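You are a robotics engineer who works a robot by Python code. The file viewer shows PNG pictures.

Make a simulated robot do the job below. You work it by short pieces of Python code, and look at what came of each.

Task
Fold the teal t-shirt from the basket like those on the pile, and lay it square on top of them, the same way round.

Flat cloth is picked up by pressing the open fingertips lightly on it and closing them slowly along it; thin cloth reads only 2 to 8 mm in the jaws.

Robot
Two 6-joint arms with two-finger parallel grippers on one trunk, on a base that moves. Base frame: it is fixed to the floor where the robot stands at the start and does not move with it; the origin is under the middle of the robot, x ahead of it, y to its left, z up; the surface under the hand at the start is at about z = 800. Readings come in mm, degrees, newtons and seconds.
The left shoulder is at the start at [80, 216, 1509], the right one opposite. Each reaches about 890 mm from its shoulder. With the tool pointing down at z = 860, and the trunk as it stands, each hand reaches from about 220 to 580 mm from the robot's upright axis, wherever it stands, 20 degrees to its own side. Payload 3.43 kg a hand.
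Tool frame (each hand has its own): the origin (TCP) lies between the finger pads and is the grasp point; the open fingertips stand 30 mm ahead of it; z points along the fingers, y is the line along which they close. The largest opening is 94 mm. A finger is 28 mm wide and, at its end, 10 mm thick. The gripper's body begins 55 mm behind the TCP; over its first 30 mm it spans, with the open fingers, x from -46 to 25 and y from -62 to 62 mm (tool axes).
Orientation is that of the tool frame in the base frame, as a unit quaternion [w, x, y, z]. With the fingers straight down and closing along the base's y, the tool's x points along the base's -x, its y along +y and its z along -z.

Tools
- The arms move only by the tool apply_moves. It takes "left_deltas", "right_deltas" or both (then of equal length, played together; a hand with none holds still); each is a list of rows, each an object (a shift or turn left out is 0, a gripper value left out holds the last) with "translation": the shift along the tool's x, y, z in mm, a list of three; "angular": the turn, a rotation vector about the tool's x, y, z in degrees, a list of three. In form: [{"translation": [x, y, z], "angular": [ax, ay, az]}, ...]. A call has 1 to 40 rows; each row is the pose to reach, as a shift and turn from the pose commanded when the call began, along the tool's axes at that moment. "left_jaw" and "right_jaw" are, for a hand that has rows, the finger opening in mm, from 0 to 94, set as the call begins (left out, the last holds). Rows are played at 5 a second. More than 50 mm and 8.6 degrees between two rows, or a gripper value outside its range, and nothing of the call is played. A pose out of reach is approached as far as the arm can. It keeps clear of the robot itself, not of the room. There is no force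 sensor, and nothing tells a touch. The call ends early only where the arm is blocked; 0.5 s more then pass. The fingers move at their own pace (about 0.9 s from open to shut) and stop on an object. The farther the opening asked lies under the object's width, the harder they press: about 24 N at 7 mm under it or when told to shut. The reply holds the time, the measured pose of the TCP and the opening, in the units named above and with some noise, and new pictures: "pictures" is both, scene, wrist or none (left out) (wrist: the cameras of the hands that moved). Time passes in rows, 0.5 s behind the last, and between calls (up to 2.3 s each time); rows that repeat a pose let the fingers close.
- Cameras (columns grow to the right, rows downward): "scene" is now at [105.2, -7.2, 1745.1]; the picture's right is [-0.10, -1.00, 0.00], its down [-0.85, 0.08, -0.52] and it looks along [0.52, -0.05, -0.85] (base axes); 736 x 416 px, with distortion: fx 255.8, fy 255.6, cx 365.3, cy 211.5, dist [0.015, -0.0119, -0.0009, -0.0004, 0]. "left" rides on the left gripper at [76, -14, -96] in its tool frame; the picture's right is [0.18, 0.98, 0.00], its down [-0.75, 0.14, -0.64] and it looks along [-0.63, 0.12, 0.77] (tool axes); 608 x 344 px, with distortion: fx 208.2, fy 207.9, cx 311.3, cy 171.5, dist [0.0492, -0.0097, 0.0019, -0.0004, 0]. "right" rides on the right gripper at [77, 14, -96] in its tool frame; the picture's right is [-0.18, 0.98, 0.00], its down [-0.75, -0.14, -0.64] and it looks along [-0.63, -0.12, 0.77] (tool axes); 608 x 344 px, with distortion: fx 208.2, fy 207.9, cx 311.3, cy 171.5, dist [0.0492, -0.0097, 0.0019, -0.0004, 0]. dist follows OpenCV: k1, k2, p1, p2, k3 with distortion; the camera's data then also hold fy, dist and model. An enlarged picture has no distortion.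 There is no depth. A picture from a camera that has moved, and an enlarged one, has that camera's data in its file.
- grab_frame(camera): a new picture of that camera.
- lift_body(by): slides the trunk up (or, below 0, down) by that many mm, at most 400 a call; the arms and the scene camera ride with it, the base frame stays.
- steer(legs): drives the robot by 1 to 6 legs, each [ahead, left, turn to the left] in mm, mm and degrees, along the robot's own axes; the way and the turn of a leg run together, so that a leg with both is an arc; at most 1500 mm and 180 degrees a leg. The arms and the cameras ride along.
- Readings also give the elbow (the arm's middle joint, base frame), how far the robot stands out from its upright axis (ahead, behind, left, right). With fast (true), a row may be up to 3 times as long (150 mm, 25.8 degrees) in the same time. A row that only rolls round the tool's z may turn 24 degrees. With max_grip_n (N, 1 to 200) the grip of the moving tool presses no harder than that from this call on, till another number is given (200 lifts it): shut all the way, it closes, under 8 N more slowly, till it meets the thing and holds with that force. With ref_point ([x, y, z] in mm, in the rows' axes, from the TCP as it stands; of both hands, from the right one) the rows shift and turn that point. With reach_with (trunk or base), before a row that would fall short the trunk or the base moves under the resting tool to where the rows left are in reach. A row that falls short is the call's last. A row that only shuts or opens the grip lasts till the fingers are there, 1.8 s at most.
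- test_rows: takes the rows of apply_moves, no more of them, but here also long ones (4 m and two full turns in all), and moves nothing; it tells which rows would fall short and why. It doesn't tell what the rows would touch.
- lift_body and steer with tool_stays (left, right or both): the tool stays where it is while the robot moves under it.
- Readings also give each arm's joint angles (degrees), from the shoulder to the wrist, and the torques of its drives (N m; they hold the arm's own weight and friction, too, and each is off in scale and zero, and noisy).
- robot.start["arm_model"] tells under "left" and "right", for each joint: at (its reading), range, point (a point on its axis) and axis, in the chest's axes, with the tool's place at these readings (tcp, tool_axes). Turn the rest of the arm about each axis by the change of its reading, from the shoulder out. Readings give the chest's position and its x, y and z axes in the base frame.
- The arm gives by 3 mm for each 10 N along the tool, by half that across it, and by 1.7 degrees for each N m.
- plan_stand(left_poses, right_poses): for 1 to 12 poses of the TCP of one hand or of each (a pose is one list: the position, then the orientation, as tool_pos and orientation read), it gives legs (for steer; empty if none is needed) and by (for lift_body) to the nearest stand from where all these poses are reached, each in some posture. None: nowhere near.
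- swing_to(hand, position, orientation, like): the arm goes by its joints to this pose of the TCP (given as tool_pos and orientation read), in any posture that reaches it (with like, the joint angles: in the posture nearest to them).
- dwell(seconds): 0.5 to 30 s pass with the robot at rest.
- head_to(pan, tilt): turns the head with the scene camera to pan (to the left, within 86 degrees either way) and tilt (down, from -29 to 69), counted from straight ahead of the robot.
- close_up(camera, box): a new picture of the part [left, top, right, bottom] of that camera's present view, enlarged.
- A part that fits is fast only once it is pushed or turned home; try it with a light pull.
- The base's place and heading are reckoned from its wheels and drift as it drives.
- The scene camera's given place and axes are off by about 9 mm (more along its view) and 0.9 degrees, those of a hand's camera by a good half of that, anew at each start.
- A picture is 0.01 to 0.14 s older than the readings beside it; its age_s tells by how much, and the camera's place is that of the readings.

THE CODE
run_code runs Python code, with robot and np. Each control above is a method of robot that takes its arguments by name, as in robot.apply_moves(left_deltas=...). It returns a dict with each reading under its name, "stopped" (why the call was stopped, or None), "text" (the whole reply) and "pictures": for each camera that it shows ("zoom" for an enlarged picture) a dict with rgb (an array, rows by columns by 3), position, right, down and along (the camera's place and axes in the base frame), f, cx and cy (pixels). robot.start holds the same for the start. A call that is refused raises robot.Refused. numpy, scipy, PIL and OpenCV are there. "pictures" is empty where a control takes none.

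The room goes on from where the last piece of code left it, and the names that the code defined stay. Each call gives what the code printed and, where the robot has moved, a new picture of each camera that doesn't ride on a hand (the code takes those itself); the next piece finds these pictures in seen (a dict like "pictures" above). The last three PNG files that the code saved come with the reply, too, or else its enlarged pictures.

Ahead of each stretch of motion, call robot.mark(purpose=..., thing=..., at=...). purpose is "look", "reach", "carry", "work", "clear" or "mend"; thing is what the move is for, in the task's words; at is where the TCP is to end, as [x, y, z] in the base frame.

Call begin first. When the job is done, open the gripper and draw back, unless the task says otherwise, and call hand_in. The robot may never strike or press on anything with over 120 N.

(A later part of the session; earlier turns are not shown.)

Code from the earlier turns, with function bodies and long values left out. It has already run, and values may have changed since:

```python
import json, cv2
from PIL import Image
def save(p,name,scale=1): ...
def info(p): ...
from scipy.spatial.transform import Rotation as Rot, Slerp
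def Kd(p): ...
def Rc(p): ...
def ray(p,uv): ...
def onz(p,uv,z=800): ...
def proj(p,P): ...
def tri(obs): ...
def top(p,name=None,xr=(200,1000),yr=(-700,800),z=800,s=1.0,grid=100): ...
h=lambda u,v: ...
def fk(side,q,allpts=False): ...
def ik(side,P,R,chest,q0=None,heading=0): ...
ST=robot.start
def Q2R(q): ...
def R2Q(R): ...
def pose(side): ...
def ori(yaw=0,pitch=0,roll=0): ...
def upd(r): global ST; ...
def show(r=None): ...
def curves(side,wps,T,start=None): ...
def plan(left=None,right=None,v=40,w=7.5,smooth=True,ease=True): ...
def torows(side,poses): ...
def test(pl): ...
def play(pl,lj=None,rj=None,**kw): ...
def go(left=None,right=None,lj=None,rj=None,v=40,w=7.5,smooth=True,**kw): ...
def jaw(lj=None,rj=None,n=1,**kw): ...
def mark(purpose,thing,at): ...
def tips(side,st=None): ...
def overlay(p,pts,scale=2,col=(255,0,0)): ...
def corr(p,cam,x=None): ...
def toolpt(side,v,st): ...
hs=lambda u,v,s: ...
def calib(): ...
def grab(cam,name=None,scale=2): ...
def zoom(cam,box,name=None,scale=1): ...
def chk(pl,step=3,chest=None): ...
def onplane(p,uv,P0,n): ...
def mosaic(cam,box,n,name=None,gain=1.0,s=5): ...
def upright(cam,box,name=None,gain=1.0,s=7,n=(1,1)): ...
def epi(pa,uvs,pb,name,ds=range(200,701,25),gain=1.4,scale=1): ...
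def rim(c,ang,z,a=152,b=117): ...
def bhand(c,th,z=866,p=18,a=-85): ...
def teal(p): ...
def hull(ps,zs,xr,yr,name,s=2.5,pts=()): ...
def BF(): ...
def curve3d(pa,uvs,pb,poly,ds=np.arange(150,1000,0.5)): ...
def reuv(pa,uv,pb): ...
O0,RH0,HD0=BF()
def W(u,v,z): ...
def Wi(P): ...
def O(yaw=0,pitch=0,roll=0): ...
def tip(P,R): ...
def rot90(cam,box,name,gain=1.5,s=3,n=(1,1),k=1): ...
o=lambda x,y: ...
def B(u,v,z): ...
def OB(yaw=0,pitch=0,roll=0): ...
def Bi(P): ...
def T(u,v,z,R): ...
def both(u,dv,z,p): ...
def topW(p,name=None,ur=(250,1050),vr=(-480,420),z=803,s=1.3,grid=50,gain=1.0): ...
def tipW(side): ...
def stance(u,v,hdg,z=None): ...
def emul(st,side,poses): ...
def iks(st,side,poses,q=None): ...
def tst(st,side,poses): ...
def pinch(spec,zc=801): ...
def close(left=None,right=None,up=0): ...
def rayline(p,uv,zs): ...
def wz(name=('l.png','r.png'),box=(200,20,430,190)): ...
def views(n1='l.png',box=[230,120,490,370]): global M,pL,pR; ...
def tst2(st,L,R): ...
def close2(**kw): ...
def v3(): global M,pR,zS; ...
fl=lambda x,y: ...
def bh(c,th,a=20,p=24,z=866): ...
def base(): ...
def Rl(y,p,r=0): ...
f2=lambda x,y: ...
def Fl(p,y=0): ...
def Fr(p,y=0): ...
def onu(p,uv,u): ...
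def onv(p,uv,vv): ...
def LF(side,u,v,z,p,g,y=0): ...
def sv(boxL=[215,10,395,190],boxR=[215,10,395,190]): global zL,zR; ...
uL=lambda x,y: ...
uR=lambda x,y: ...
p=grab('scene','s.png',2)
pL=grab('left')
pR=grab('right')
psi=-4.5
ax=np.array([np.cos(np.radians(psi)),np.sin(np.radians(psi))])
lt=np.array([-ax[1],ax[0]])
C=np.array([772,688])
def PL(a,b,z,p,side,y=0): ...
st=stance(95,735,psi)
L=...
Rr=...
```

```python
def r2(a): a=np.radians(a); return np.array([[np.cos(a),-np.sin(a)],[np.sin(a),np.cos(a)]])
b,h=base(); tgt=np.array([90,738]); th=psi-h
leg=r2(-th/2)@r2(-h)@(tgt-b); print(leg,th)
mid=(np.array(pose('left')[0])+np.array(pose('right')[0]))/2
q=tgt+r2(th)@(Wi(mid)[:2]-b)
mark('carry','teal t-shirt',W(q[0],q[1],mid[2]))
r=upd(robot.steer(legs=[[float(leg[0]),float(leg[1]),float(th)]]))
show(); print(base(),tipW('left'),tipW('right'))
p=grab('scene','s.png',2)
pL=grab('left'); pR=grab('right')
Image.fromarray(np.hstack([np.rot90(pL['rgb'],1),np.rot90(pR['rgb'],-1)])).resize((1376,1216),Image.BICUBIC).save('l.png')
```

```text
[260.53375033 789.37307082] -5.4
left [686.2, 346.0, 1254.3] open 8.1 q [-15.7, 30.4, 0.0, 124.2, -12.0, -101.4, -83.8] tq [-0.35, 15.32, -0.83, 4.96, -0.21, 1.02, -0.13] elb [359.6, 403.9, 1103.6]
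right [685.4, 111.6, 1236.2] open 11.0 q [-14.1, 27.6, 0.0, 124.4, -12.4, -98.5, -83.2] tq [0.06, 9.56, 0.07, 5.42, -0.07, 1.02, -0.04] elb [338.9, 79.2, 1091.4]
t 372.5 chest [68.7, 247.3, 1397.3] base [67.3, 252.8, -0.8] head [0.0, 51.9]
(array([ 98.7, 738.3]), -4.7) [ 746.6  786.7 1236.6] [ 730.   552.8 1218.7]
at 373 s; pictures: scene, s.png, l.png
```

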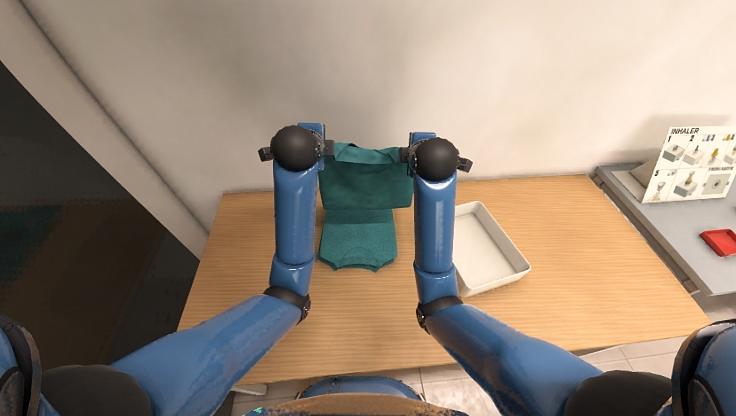

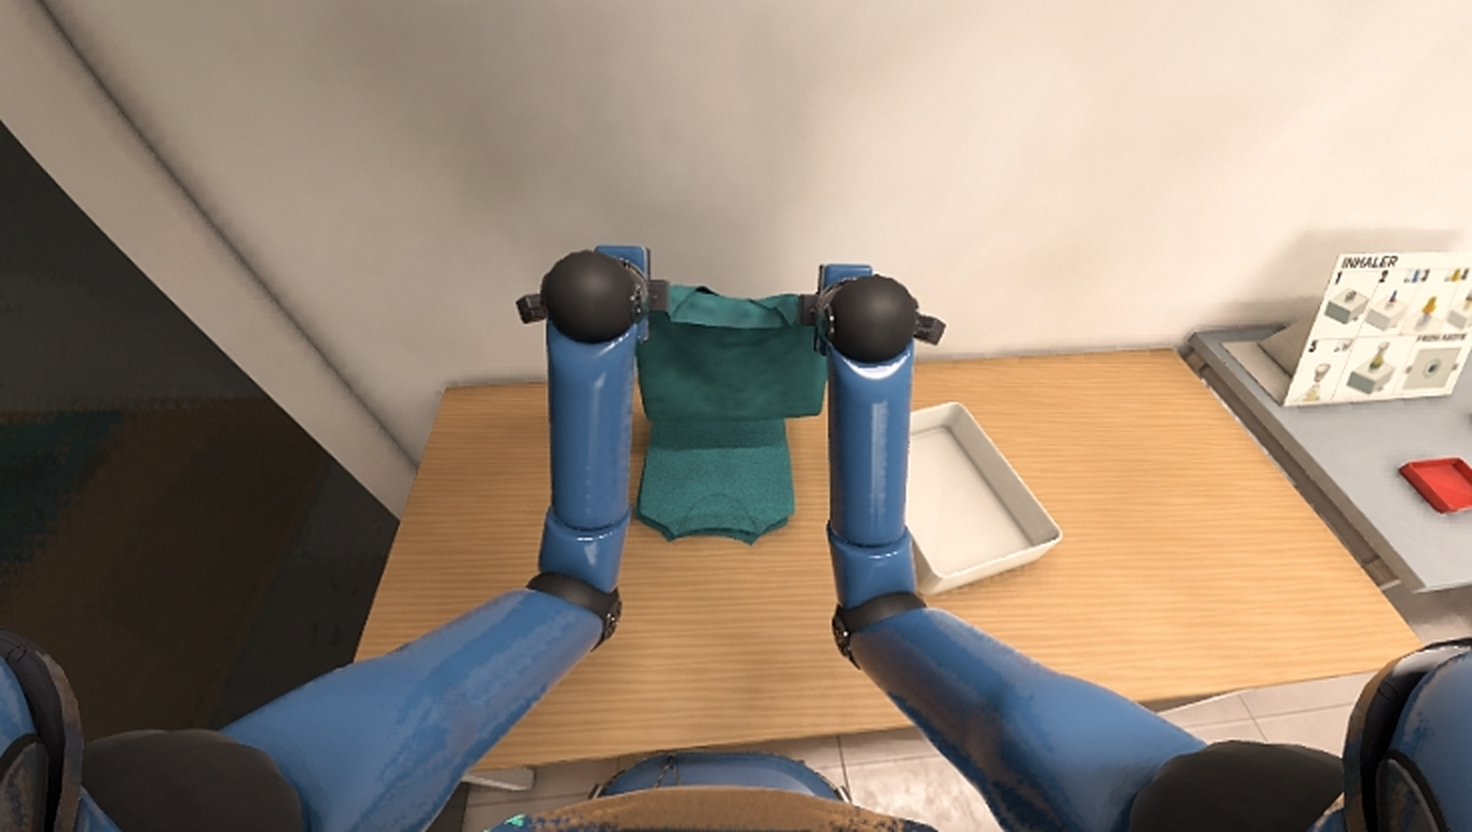

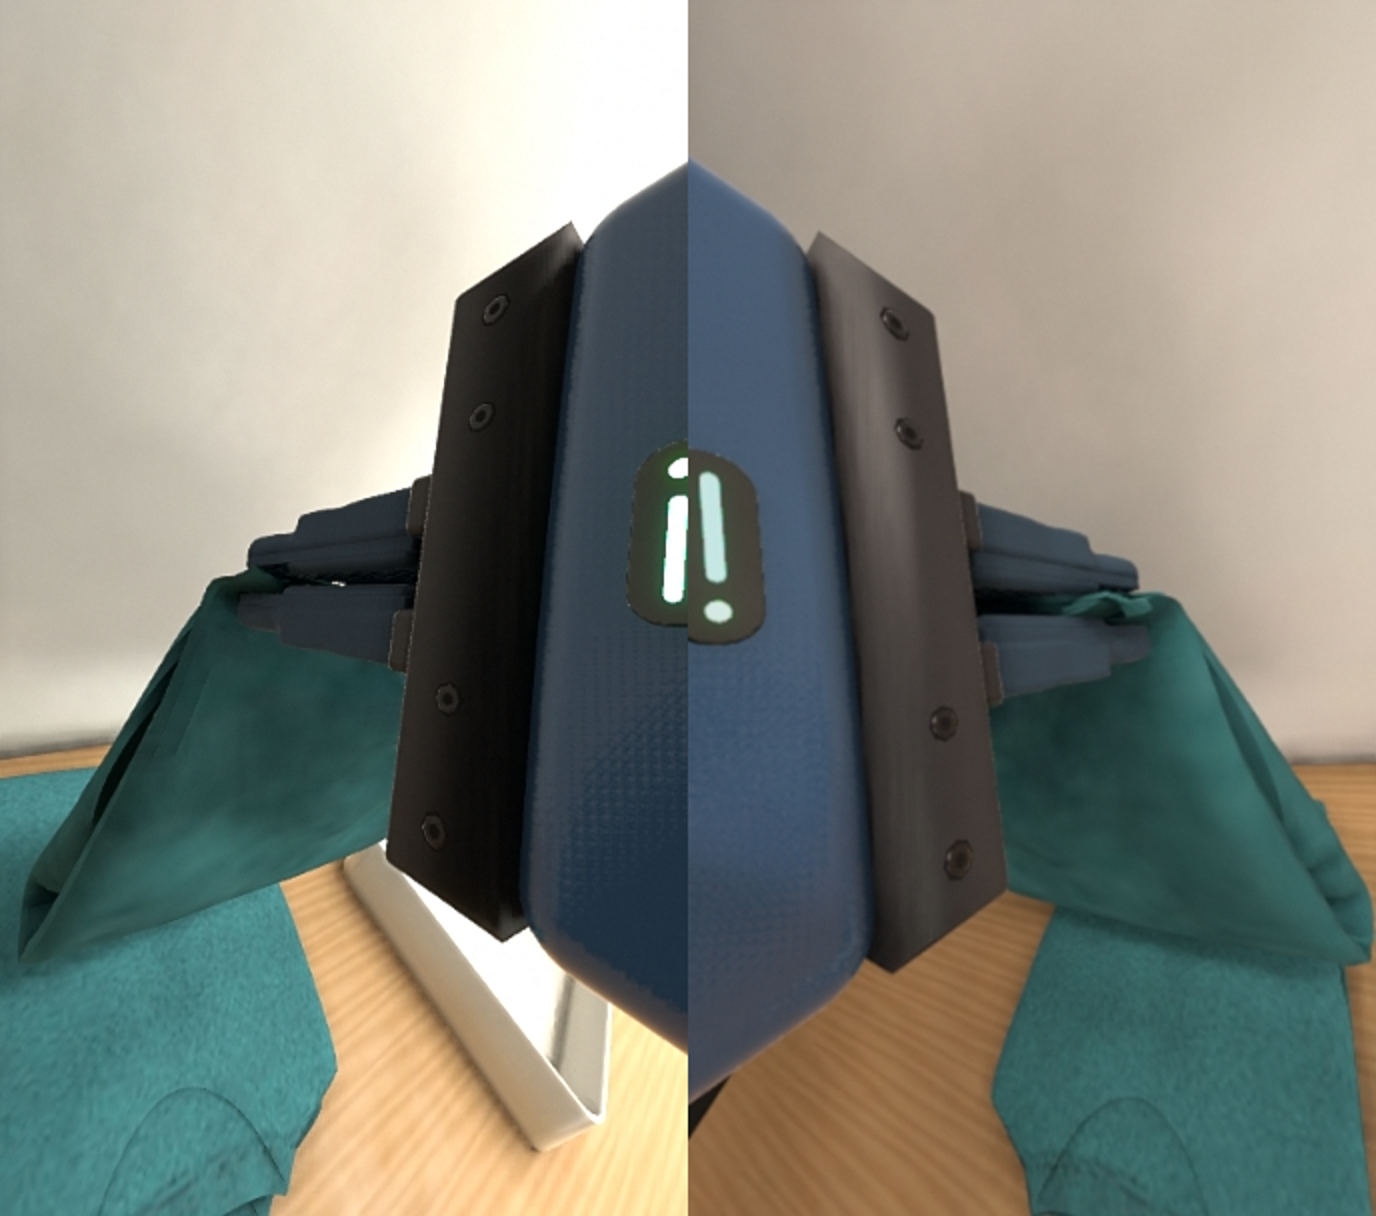

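```python
M=mosaic('scene',[300,130,430,290],(2,2),'z1.png',1.2,6)
a=topW(M,'t1.png',(540,1040),(480,900),836,2,50,1.2)
ML=mosaic('left',[0,0,250,200],(2,2),None,1,4); MR=mosaic('right',[358,0,608,200],(2,2),None,1,4)
topW(ML,'a.png',(540,1040),(480,900),836,2,50,1.0); topW(MR,'b.png',(540,1040),(480,900),836,2,50,1.3)
ims=[np.array(Image.open(n)) for n in('a.png','b.png')]
import os; os.remove('a.png'); os.remove('b.png')
Image.fromarray(np.hstack(ims)).save('t2.png')
```

```text
at 373 s; pictures: z1.png, t1.png, t2.png
```

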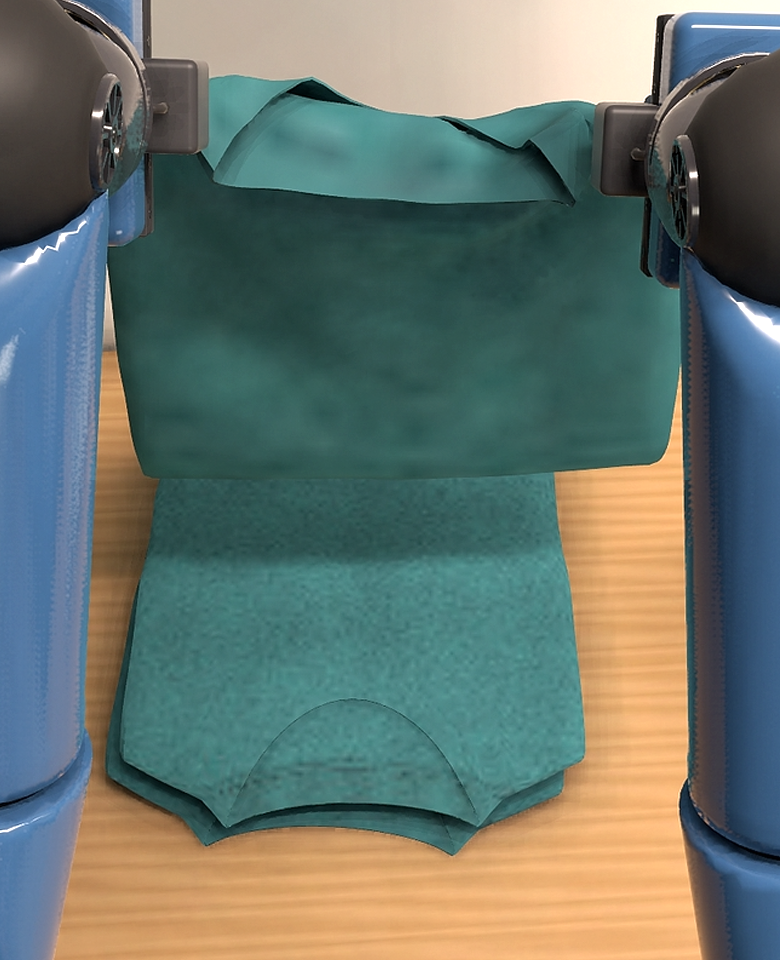

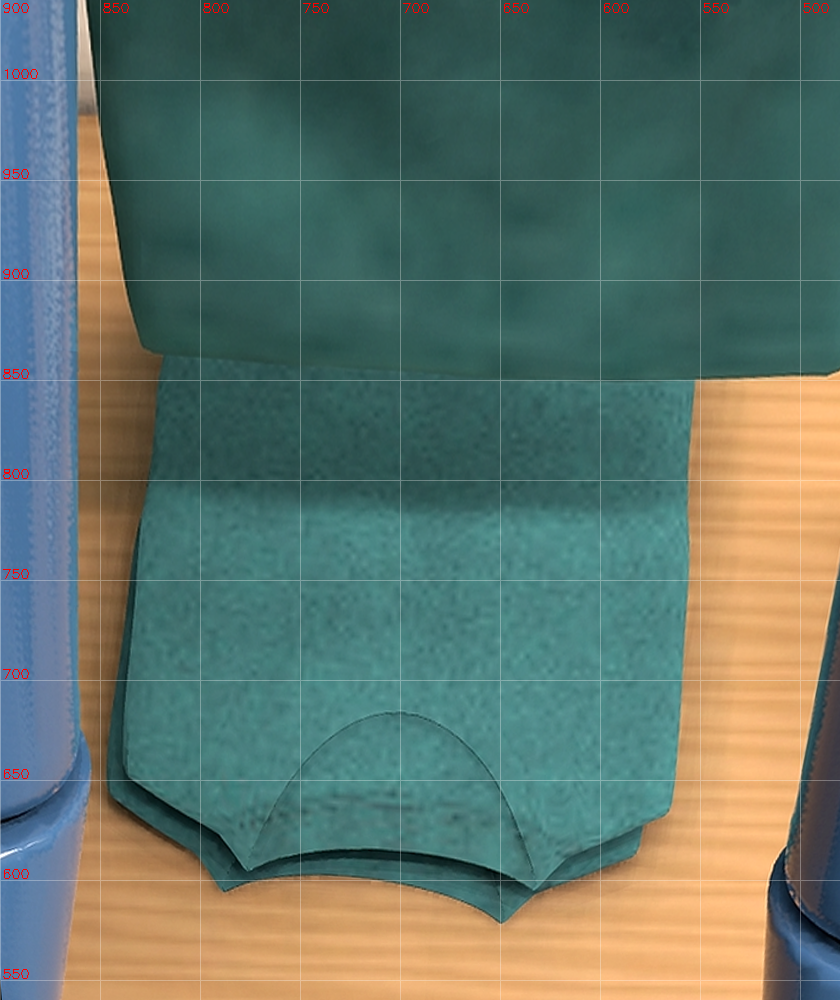

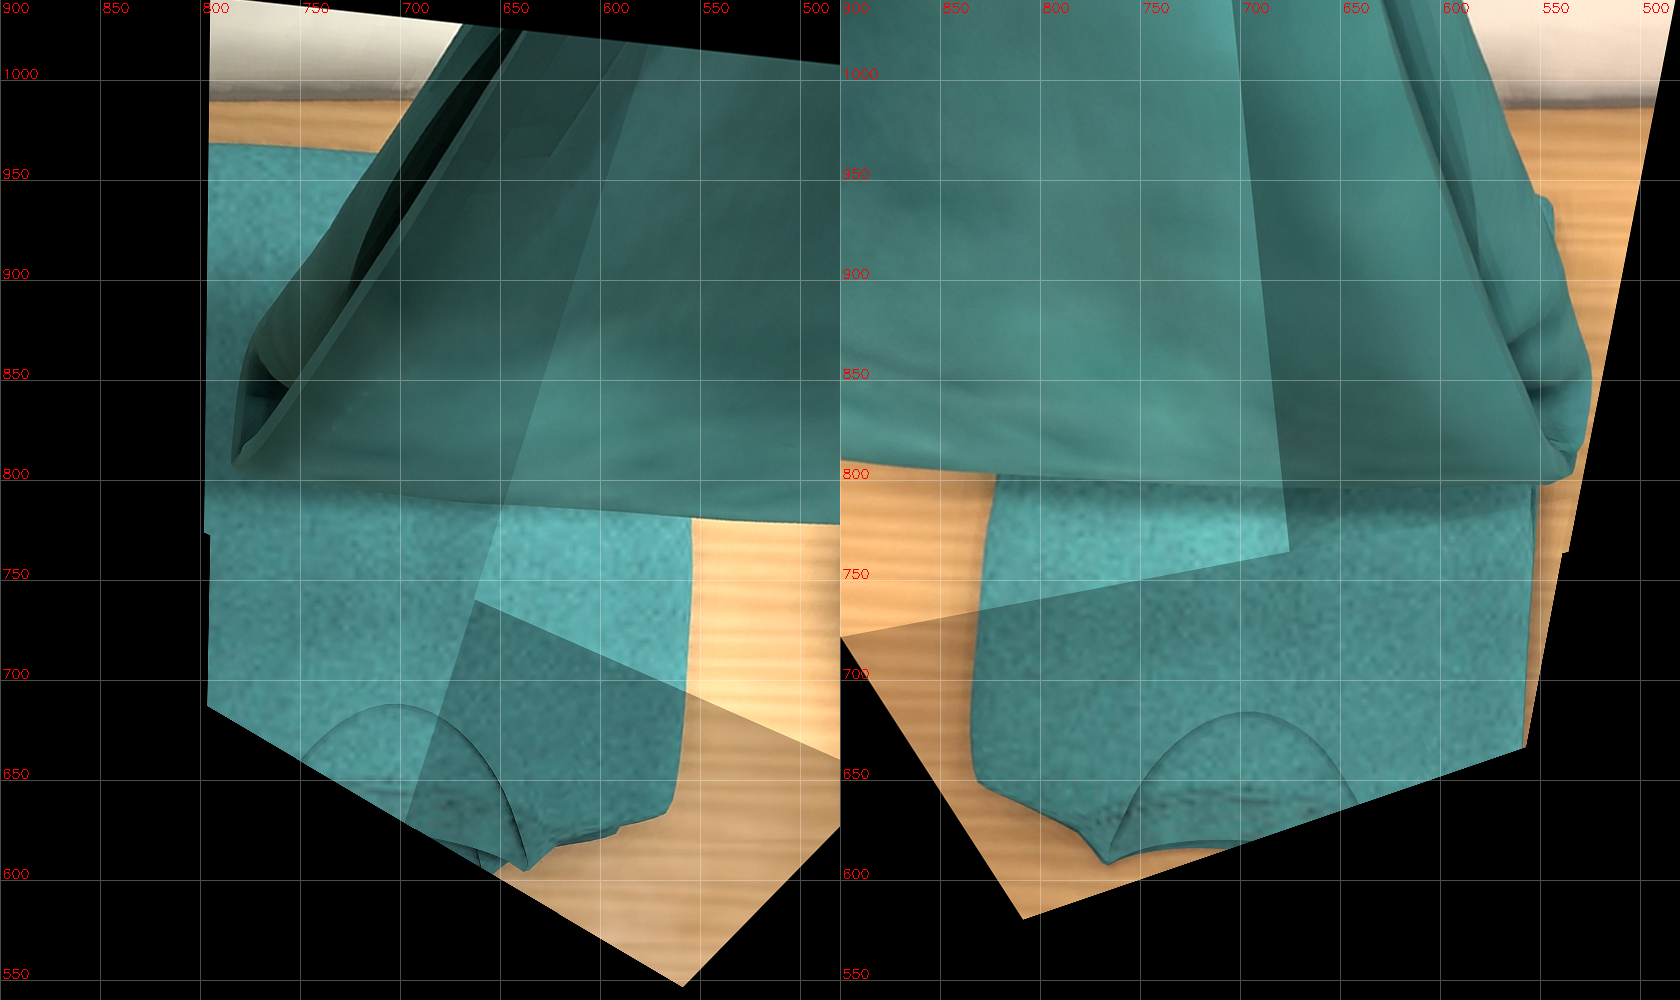

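```python
psi=-3.7
ax=np.array([np.cos(np.radians(psi)),np.sin(np.radians(psi))]); lt=np.array([-ax[1],ax[0]])
N0=np.array([602,704.])
def toP(X):
    x=Wi(X); d=x[:2]-N0; return np.array([d@ax,d@lt,x[2]]).round(1)
def frP(a,b,z): q=N0+a*ax+b*lt; return W(q[0],q[1],z)
def PL(a,b,z,p,side,y=0):
    R=O(psi+y,p,-90 if side=='left' else 90)
    return (frP(a,b,z)-30*R[:,2],R)
def tipP(side): return toP(tip(*pose(side)))
print(tipP('left'),tipP('right'))
X,e=tri([(M,[(146,477)]),(pL,[(124.5,12.5)])]); print('BL',toP(X),e)
X,e=tri([(M,[(660,462)]),(pR,[(481,5.5)])]); print('BR',toP(X),e)
# pile features by triangulation
def t2uv(pic,u,v): return proj(pic,[W(u,v,836)])
for nm,obs in {'scoop':[(M,684,700),(ML,688,702),(MR,684,696)],'neckL':[(M,605,776),(MR,608,766)],'neckR':[(M,596,633),(ML,604,638)],'shL':[(M,652,836),(MR,649,831)],'shR':[(M,634,565),(ML,634,567)]}.items():
    X,e=tri([(q,t2uv(q,u,v)) for q,u,v in obs]); print(nm,toP(X),e)
for s in('left','right'):
    P,R=pose(s); print(s,(R.T@RH0).T.round(3))
```

```text
[ 139.    91.9 1236.6] [ 137.5 -142.6 1218.7]
BL [146.  114.5 972.7] [1.1, 1.1]
BR [ 146.8 -171.6  983.1] [0.3, 0.3]
scoop [ 85.3   1.1 829.2] [0.7, 1.4, 2.0]
neckL [  2.8  72.  823.1] [2.1, 2.1]
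neckR [  5.4 -72.5 822.4] [0.3, 0.3]
shL [ 40.5 133.9 833.4] [2.4, 2.4]
shR [  41.2 -136.4  834.3] [0.6, 0.6]
left [[ 0.103  0.587  0.803]
 [ 0.995 -0.063 -0.082]
 [ 0.002  0.807 -0.59 ]]
right [[-0.101 -0.581  0.808]
 [-0.995  0.056 -0.084]
 [ 0.003 -0.812 -0.584]]
at 373 s; pictures: none, as the robot has not moved
```

```python
def easepl(ends,n):
    out={}
    for s,(P1,R1) in ends.items():
        P0,R0=pose(s); sl=Slerp([0,1],Rot.from_matrix([R0,R1]))
        f=(1-np.cos(np.pi*np.arange(1,n+1)/n))/2
        out[s]=[(np.array(P0)+(P1-np.array(P0))*x,sl(min(1,x)).as_matrix()) for x in f]
    return out
pl=easepl({'left':PL(354,121,1114,54,'left'),'right':PL(354,-113,1096,54,'right')},12)
r=test(pl)
if 'every row' in r['text']:
    mark('carry','teal t-shirt',pl['right'][-1][0])
    play(pl); show()
print(tipP('left'),tipP('right'))
M=mosaic('scene',[300,120,430,290],(2,2),'z1.png',1.2,6)
pL=grab('left'); pR=grab('right')
Image.fromarray(np.hstack([np.rot90(pL['rgb'],1),np.rot90(pR['rgb'],-1)])).resize((1376,1216),Image.BICUBIC).save('l.png')
```

```text
12 rows: every row is in reach
left [901.3, 377.3, 1130.9] open 8.1 q [-7.6, 44.6, 0.0, 67.5, -8.4, -58.5, -80.4] tq [-0.25, 21.04, -0.85, 8.38, -0.14, 1.01, -0.14] elb [433.2, 424.1, 1164.9]
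right [901.9, 143.8, 1113.9] open 11.0 q [-11.6, 46.0, 0.0, 62.0, -10.4, -54.8, -77.7] tq [-0.07, 14.29, 0.09, 7.99, -0.23, 0.95, 0.02] elb [428.0, 83.7, 1170.8]
t 376.2 chest [69.5, 250.2, 1397.0] base [67.3, 253.0, -0.8] head [0.0, 51.9]
[ 354.3  123.4 1113.3] [ 354.1 -110.2 1096.3]
at 377 s; pictures: scene, z1.png, l.png
```

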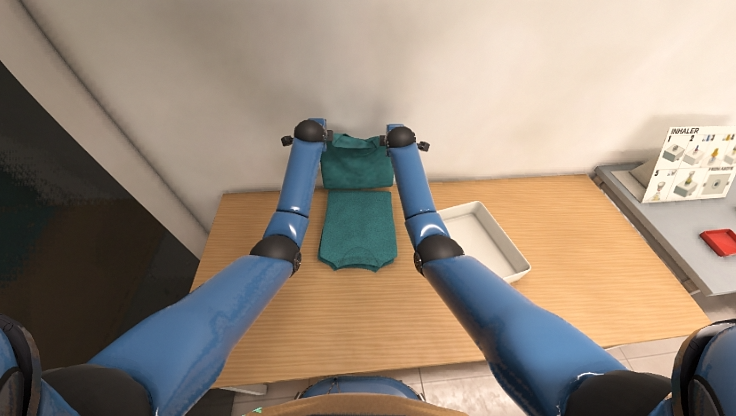

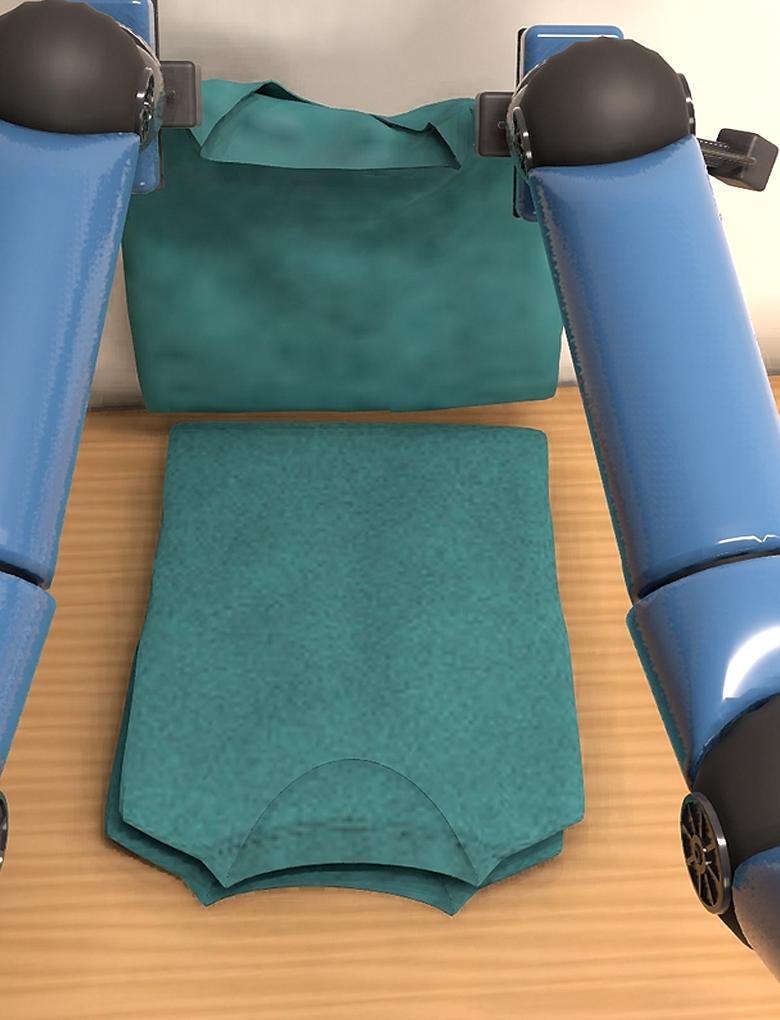

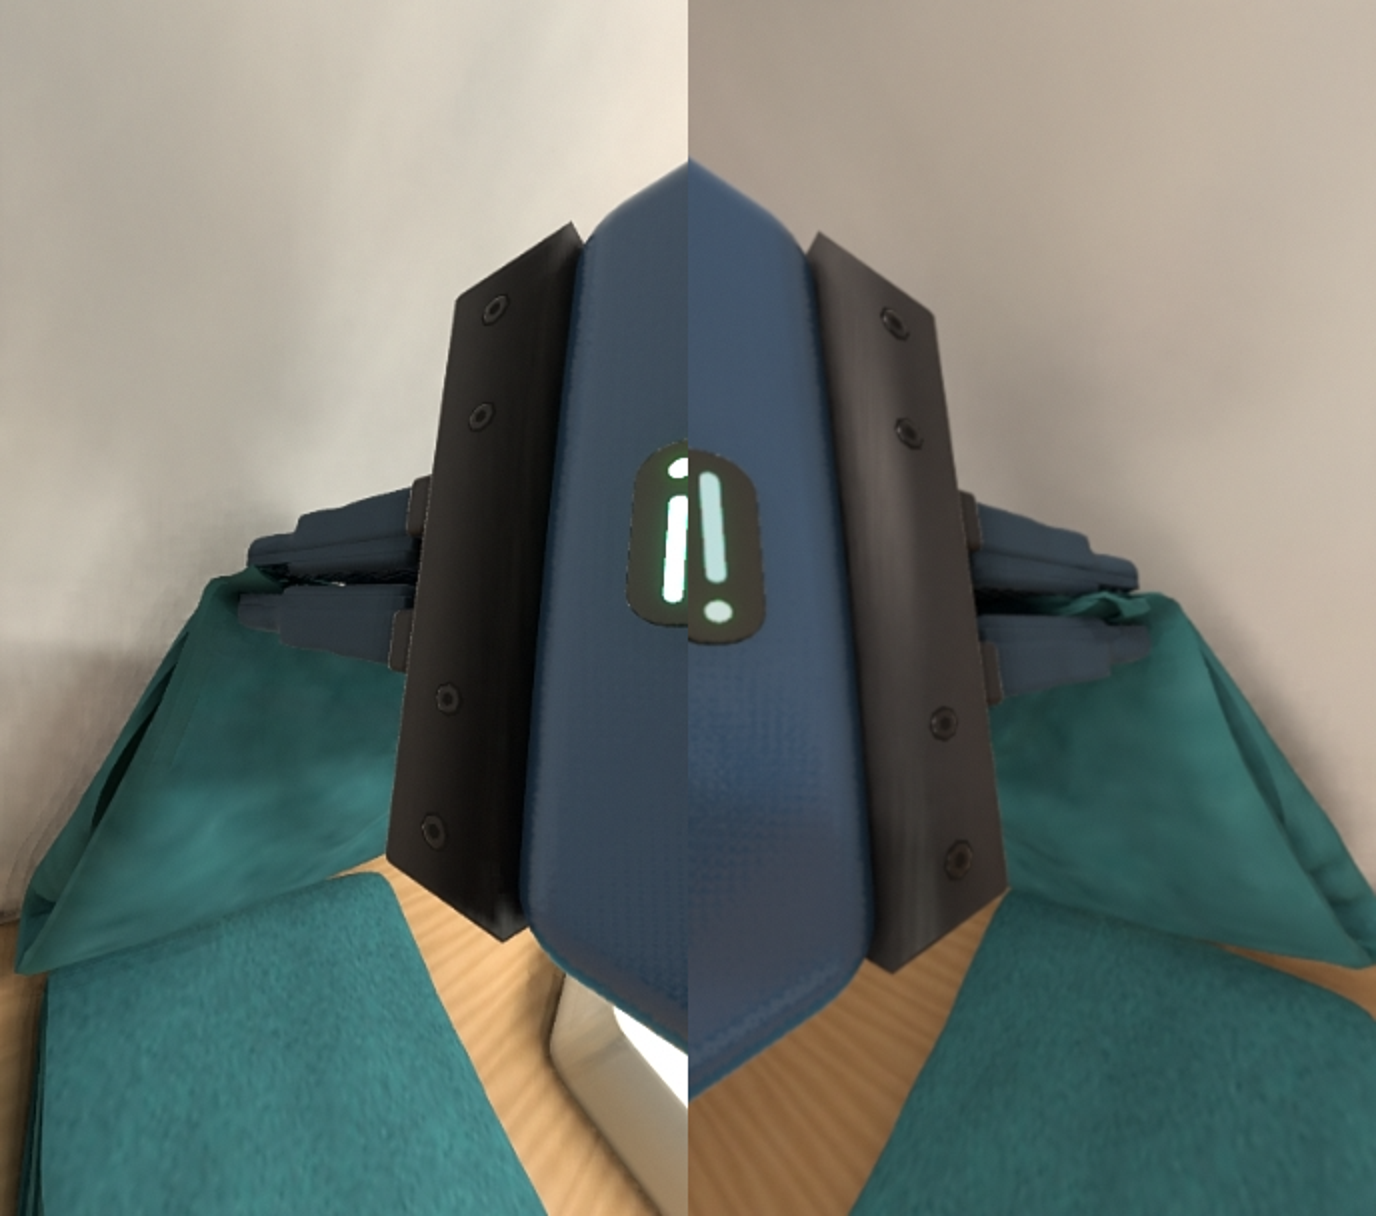

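```python
def Lp(c,r): return [(607-r/2+.25, c/2-.25)]
def Rp(c,r): return [(r/2-.25, 343-(c-688)/2+.25)]
X,e=tri([(M,[(148,411)]),(pL,Lp(18,973))]); print('BL',toP(X),e)
X,e=tri([(M,[(553,398)]),(pR,Rp(1372,966))]); print('BR',toP(X),e)
X,e=tri([(M,[(174,427)]),(pL,Lp(50,980)),(pR,Rp(1010,893))]); print('pile FL',toP(X),e)
X,e=tri([(M,[(543,432)]),(pL,Lp(382,875))]); print('pile FR',toP(X),e)
def topP(p,name=None,ar=(-60,440),br=(-210,210),z=836,s=2,gain=1.0):
    aa,bb=np.meshgrid(np.arange(ar[1],ar[0],-1/s),np.arange(br[1],br[0],-1/s),indexing='ij')
    q=N0+aa.reshape(-1,1)*ax+bb.reshape(-1,1)*lt
    Pw=O0+np.c_[q,np.full(len(q),z)]@RH0.T
    uv=proj(p,Pw).reshape(*aa.shape,2).astype(np.float32)
    im=cv2.remap(np.ascontiguousarray(np.clip(p['rgb']*float(gain),0,255).astype(np.uint8)),uv[...,0],uv[...,1],cv2.INTER_CUBIC)
    g=im.copy()
    for a in range(int(np.ceil(ar[0]/50))*50,ar[1],50):
        y=int((ar[1]-a)*s); cv2.line(g,(0,y),(g.shape[1],y),(255,255,255),1); cv2.putText(im,str(a),(2,y+12),0,.4,(255,0,0),1)
    for b in range(int(np.ceil(br[0]/50))*50,br[1],50):
        x=int((br[1]-b)*s); cv2.line(g,(x,0),(x,g.shape[0]),(255,255,255),1); cv2.putText(im,str(b),(x+2,12),0,.4,(255,0,0),1)
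    im=cv2.addWeighted(im,.75,g,.25,0)
    if name: Image.fromarray(im).save(name)
    return im
Mpile=M
_=topP(M,'t1.png',z=833,gain=1.2)
```

```text
BL [360.5 146.  846.6] [1.0, 1.0]
BR [ 369.3 -142.1  849.3] [0.4, 0.4]
pile FL [358.8 128.1 829. ] [2.2, 0.9, 1.8]
pile FR [ 350.6 -134.6  834.1] [0.1, 0.1]
at 377 s; pictures: t1.png
```

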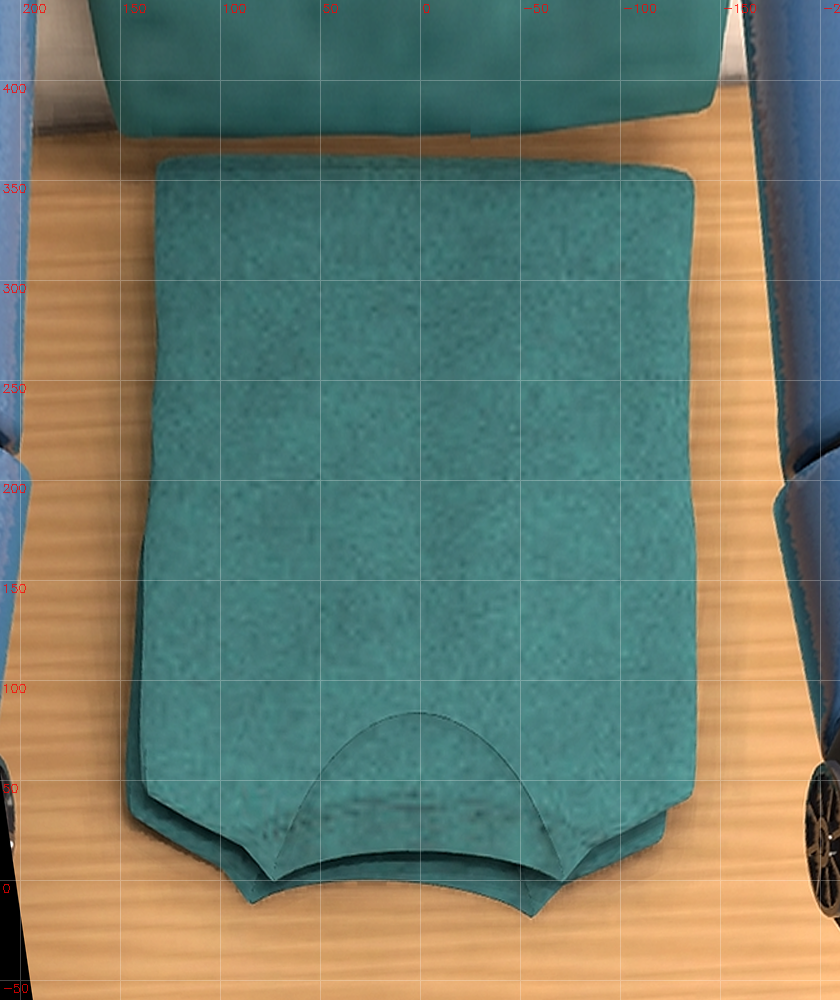

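```python
pts=[(-4,264),(-45,240),(-100,198),(-150,152),(-200,100),(-245,48),(-269,22)]
L=[PL(354+a,119,835+h,54,'left') for a,h in pts]
Rr=[PL(353+a*.925,-114.5,835+h*.93+1.5*(i>4),54,'right') for i,(a,h) in enumerate(pts)]
pl=plan(left=L,right=Rr,v=[10,18,24,24,24,20,12])
r=test(pl)
if 'every row' in r['text']:
    mark('carry','teal t-shirt',pl['right'][-1][0])
    play(pl); show()
print(tipP('left'),tipP('right'))
M=mosaic('scene',[295,170,425,300],(2,2),'z1.png',1.2,6)
_=topP(M,'t1.png',z=842,gain=1.2)
pL=grab('left'); pR=grab('right')
Image.fromarray(np.hstack([np.rot90(pL['rgb'],1),np.rot90(pR['rgb'],-1)])).resize((1376,1216),Image.BICUBIC).save('l.png')
```

```text
21 rows: every row is in reach
left [633.6, 372.3, 875.1] open 8.2 q [-15.4, -4.3, 0.0, 94.1, -21.7, -38.7, -62.8] tq [-0.52, 7.13, -0.88, 7.48, -0.22, 0.69, -0.12] elb [163.6, 461.8, 1031.0]
right [652.3, 136.4, 875.3] open 11.0 q [-17.9, 0.3, 0.0, 89.1, -22.1, -38.5, -62.2] tq [-0.44, 5.69, -0.04, 7.71, -0.16, 0.63, -0.07] elb [182.0, 43.2, 1039.7]
t 381.4 chest [69.8, 249.6, 1398.1] base [67.3, 253.0, -0.8] head [0.0, 51.9]
[ 86.6 119.3 857.6] [ 104.5 -116.7  857.7]
at 381 s; pictures: scene, z1.png, t1.png, l.png
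```

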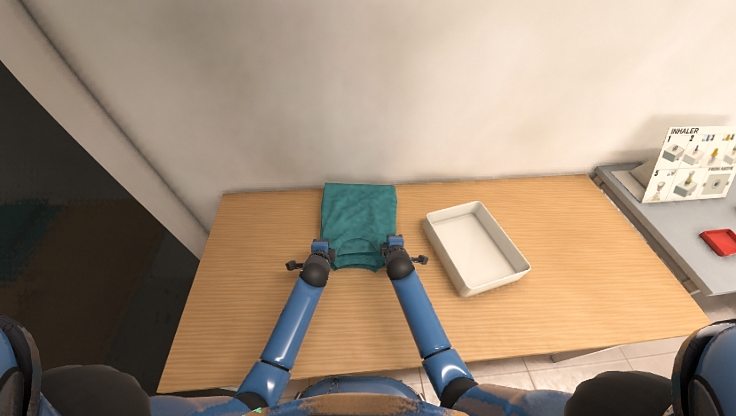

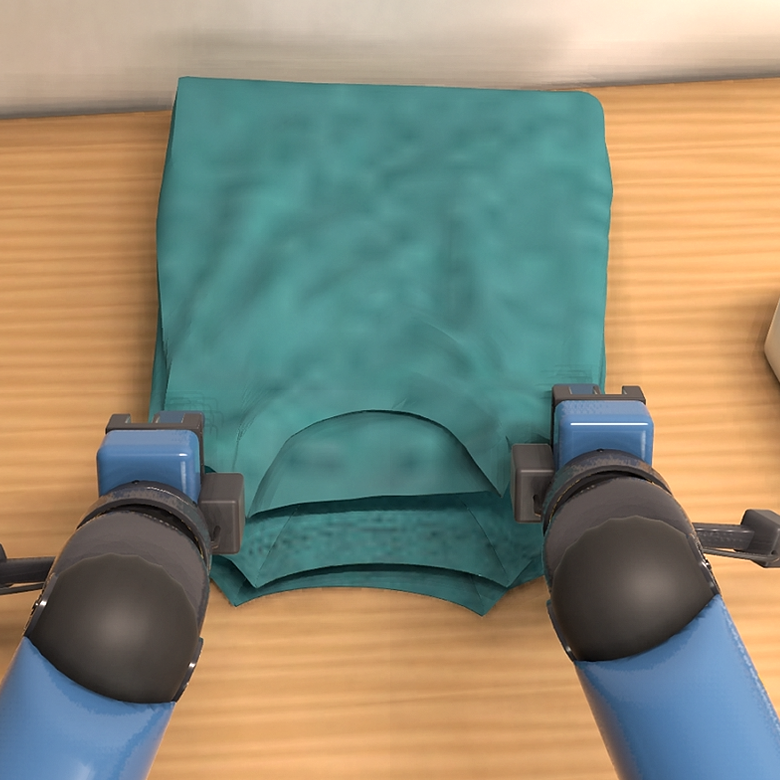

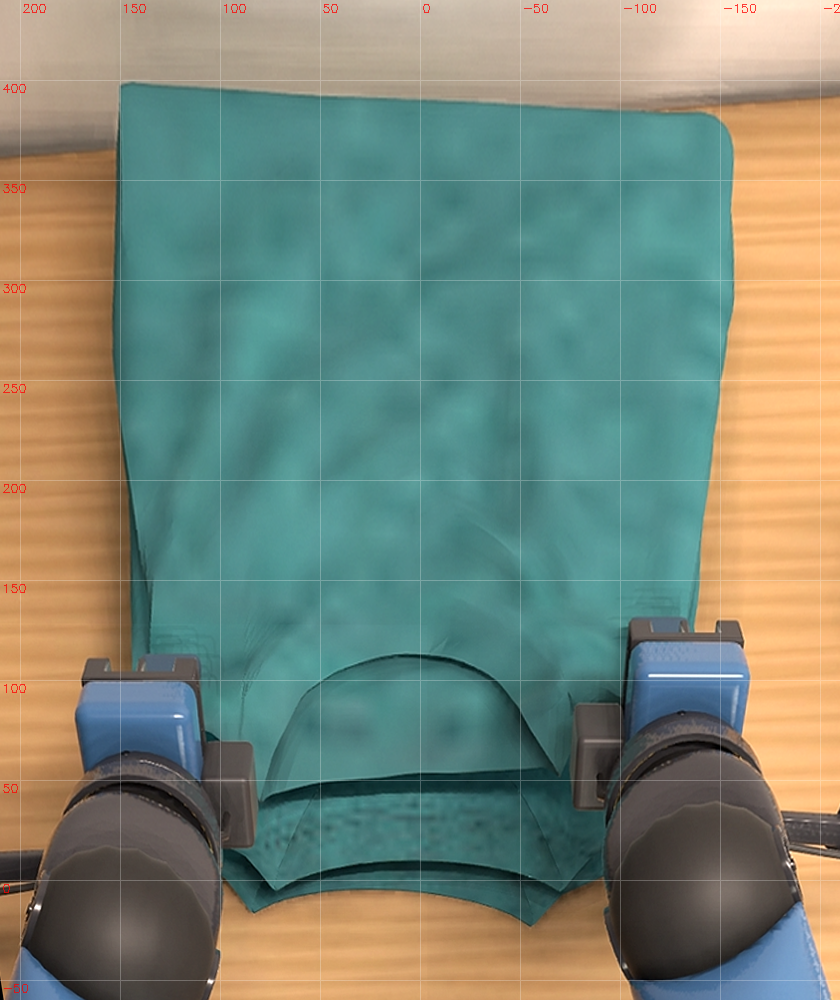

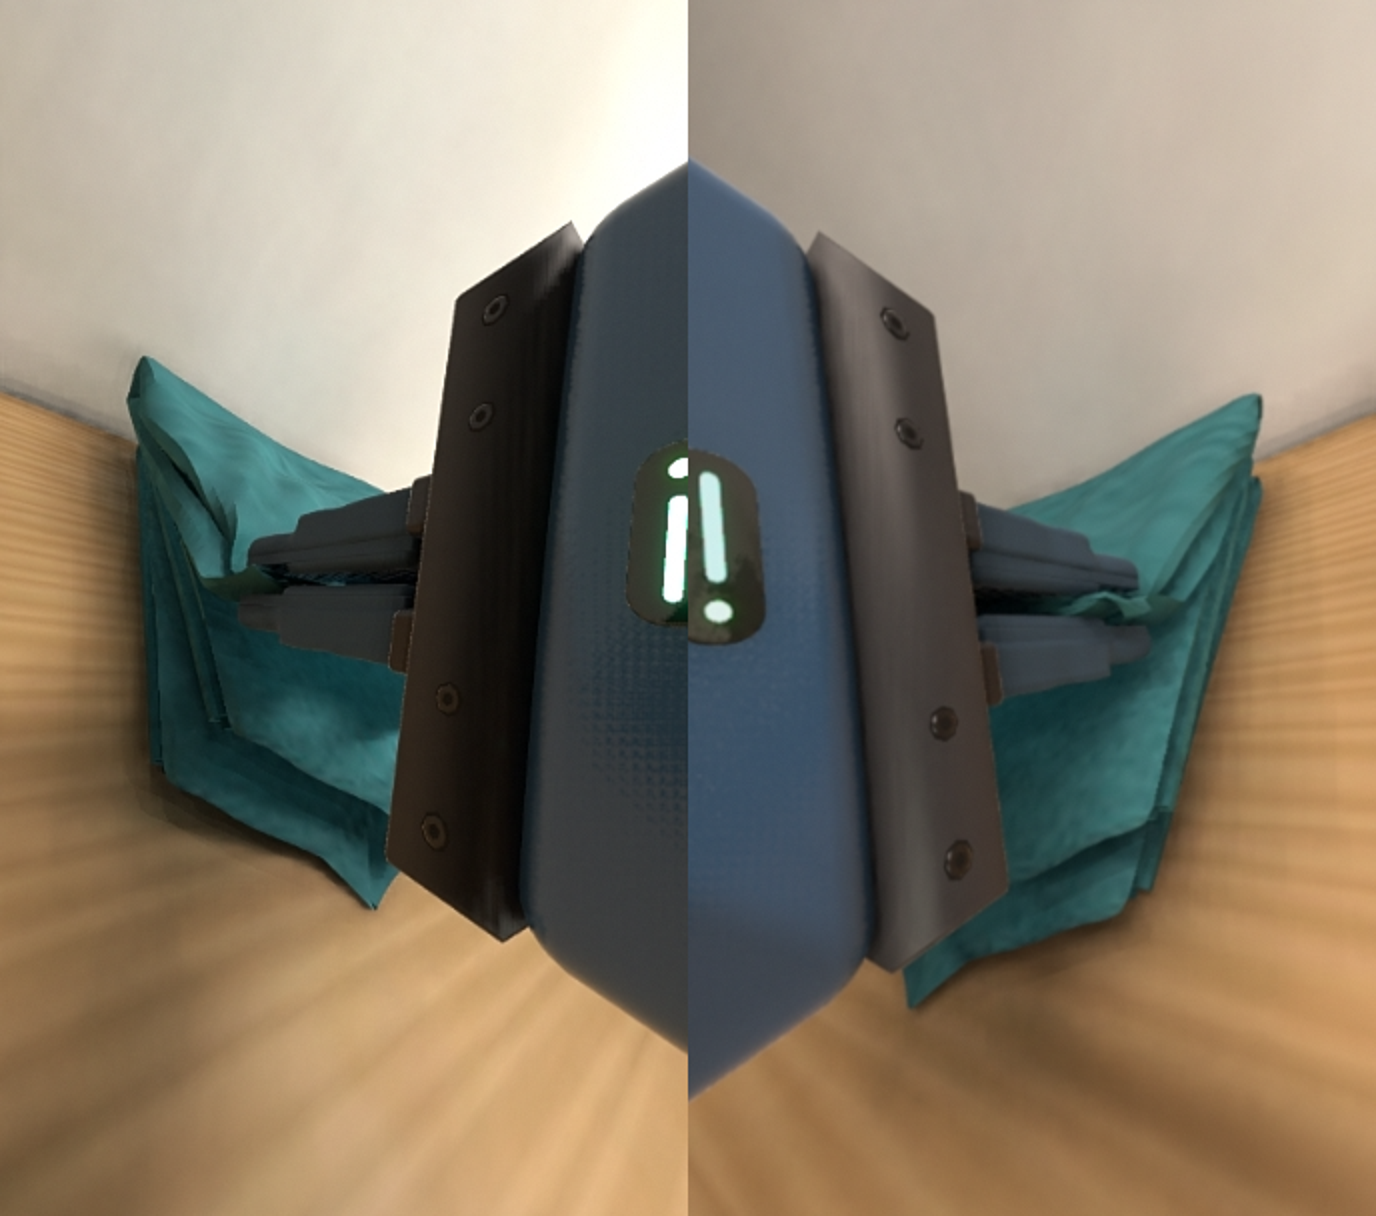

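```python
X,e=tri([(M,[(184,77)]),(pL,Lp(146,357))]); print('FL top',toP(X),e)
X,e=tri([(M,[(595,94)]),(pR,Rp(1257,395))]); print('FR top',toP(X),e)
zL=mosaic('left',[270,30,450,170],(1,1),None,1,6); zR=mosaic('right',[175,30,355,170],(1,1),None,1,6)
a=np.rot90(np.clip(zL['rgb']*1.3,0,255).astype(np.uint8),1); b=np.rot90(np.clip(zR['rgb']*1.6,0,255).astype(np.uint8),-1)
Image.fromarray(np.hstack([a,b])).save('z2.png')
```

```text
FL top [367.  139.2 873. ] [1.1, 1.1]
FR top [ 364.6 -149.7  859. ] [0.6, 0.6]
at 381 s; pictures: z2.png
```

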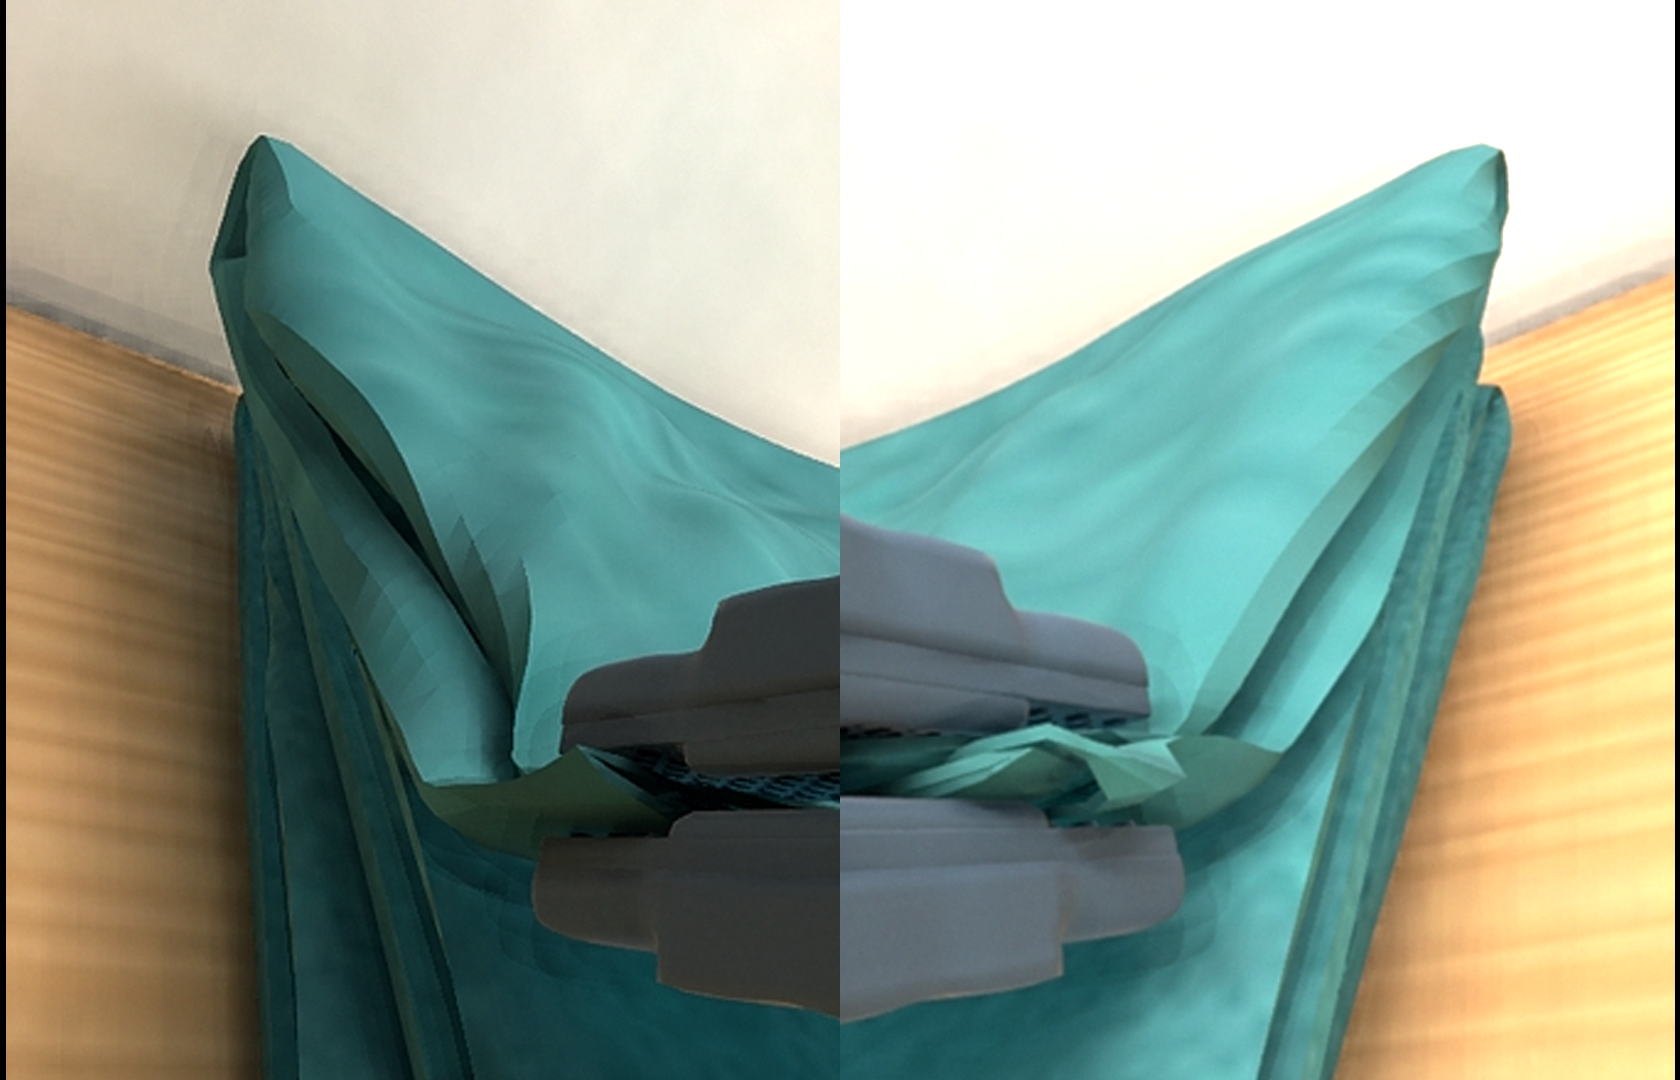

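```python
pl=easepl({'left':PL(72,118,850.5,55,'left'),'right':PL(88,-117,851.5,55,'right')},5)
mark('carry','teal t-shirt',pl['right'][-1][0])
play(pl); show()
print(tipP('left'),tipP('right'))
def look():
    global M,pL,pR,zL,zR
    M=mosaic('scene',[295,170,425,300],(2,2),None,1.2,6)
    _=topP(M,'t1.png',z=846,gain=1.2)
    pL=grab('left'); pR=grab('right')
    zL=mosaic('left',[230,30,450,200],(1,1),None,1,5); zR=mosaic('right',[175,30,395,200],(1,1),None,1,5)
    a=np.rot90(np.clip(zL['rgb']*1.3,0,255).astype(np.uint8),1); b=np.rot90(np.clip(zR['rgb']*1.6,0,255).astype(np.uint8),-1)
    Image.fromarray(np.hstack([a,b])).save('z2.png')
    Image.fromarray(np.clip(M['rgb']*1.2,0,255).astype(np.uint8)).save('z1.png')
look()
```

```text
left [617.4, 371.0, 868.9] open 8.3 q [-16.3, -6.6, 0.0, 95.0, -23.6, -37.1, -60.6] tq [-0.73, 5.56, -0.86, 7.1, -0.11, 0.35, -0.14] elb [149.7, 463.7, 1032.2]
right [636.6, 136.9, 868.2] open 10.9 q [-18.7, -2.4, 0.0, 90.6, -24.3, -37.0, -60.2] tq [-0.55, 3.97, -0.03, 6.64, 0.03, 0.19, -0.09] elb [164.4, 38.2, 1035.6]
t 382.8 chest [70.2, 249.7, 1398.1] base [67.4, 253.0, -0.8] head [0.0, 51.9]
[ 70.6 117.9 851.7] [  89.  -116.2  851. ]
at 383 s; pictures: scene, t1.png, z2.png, z1.png
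```

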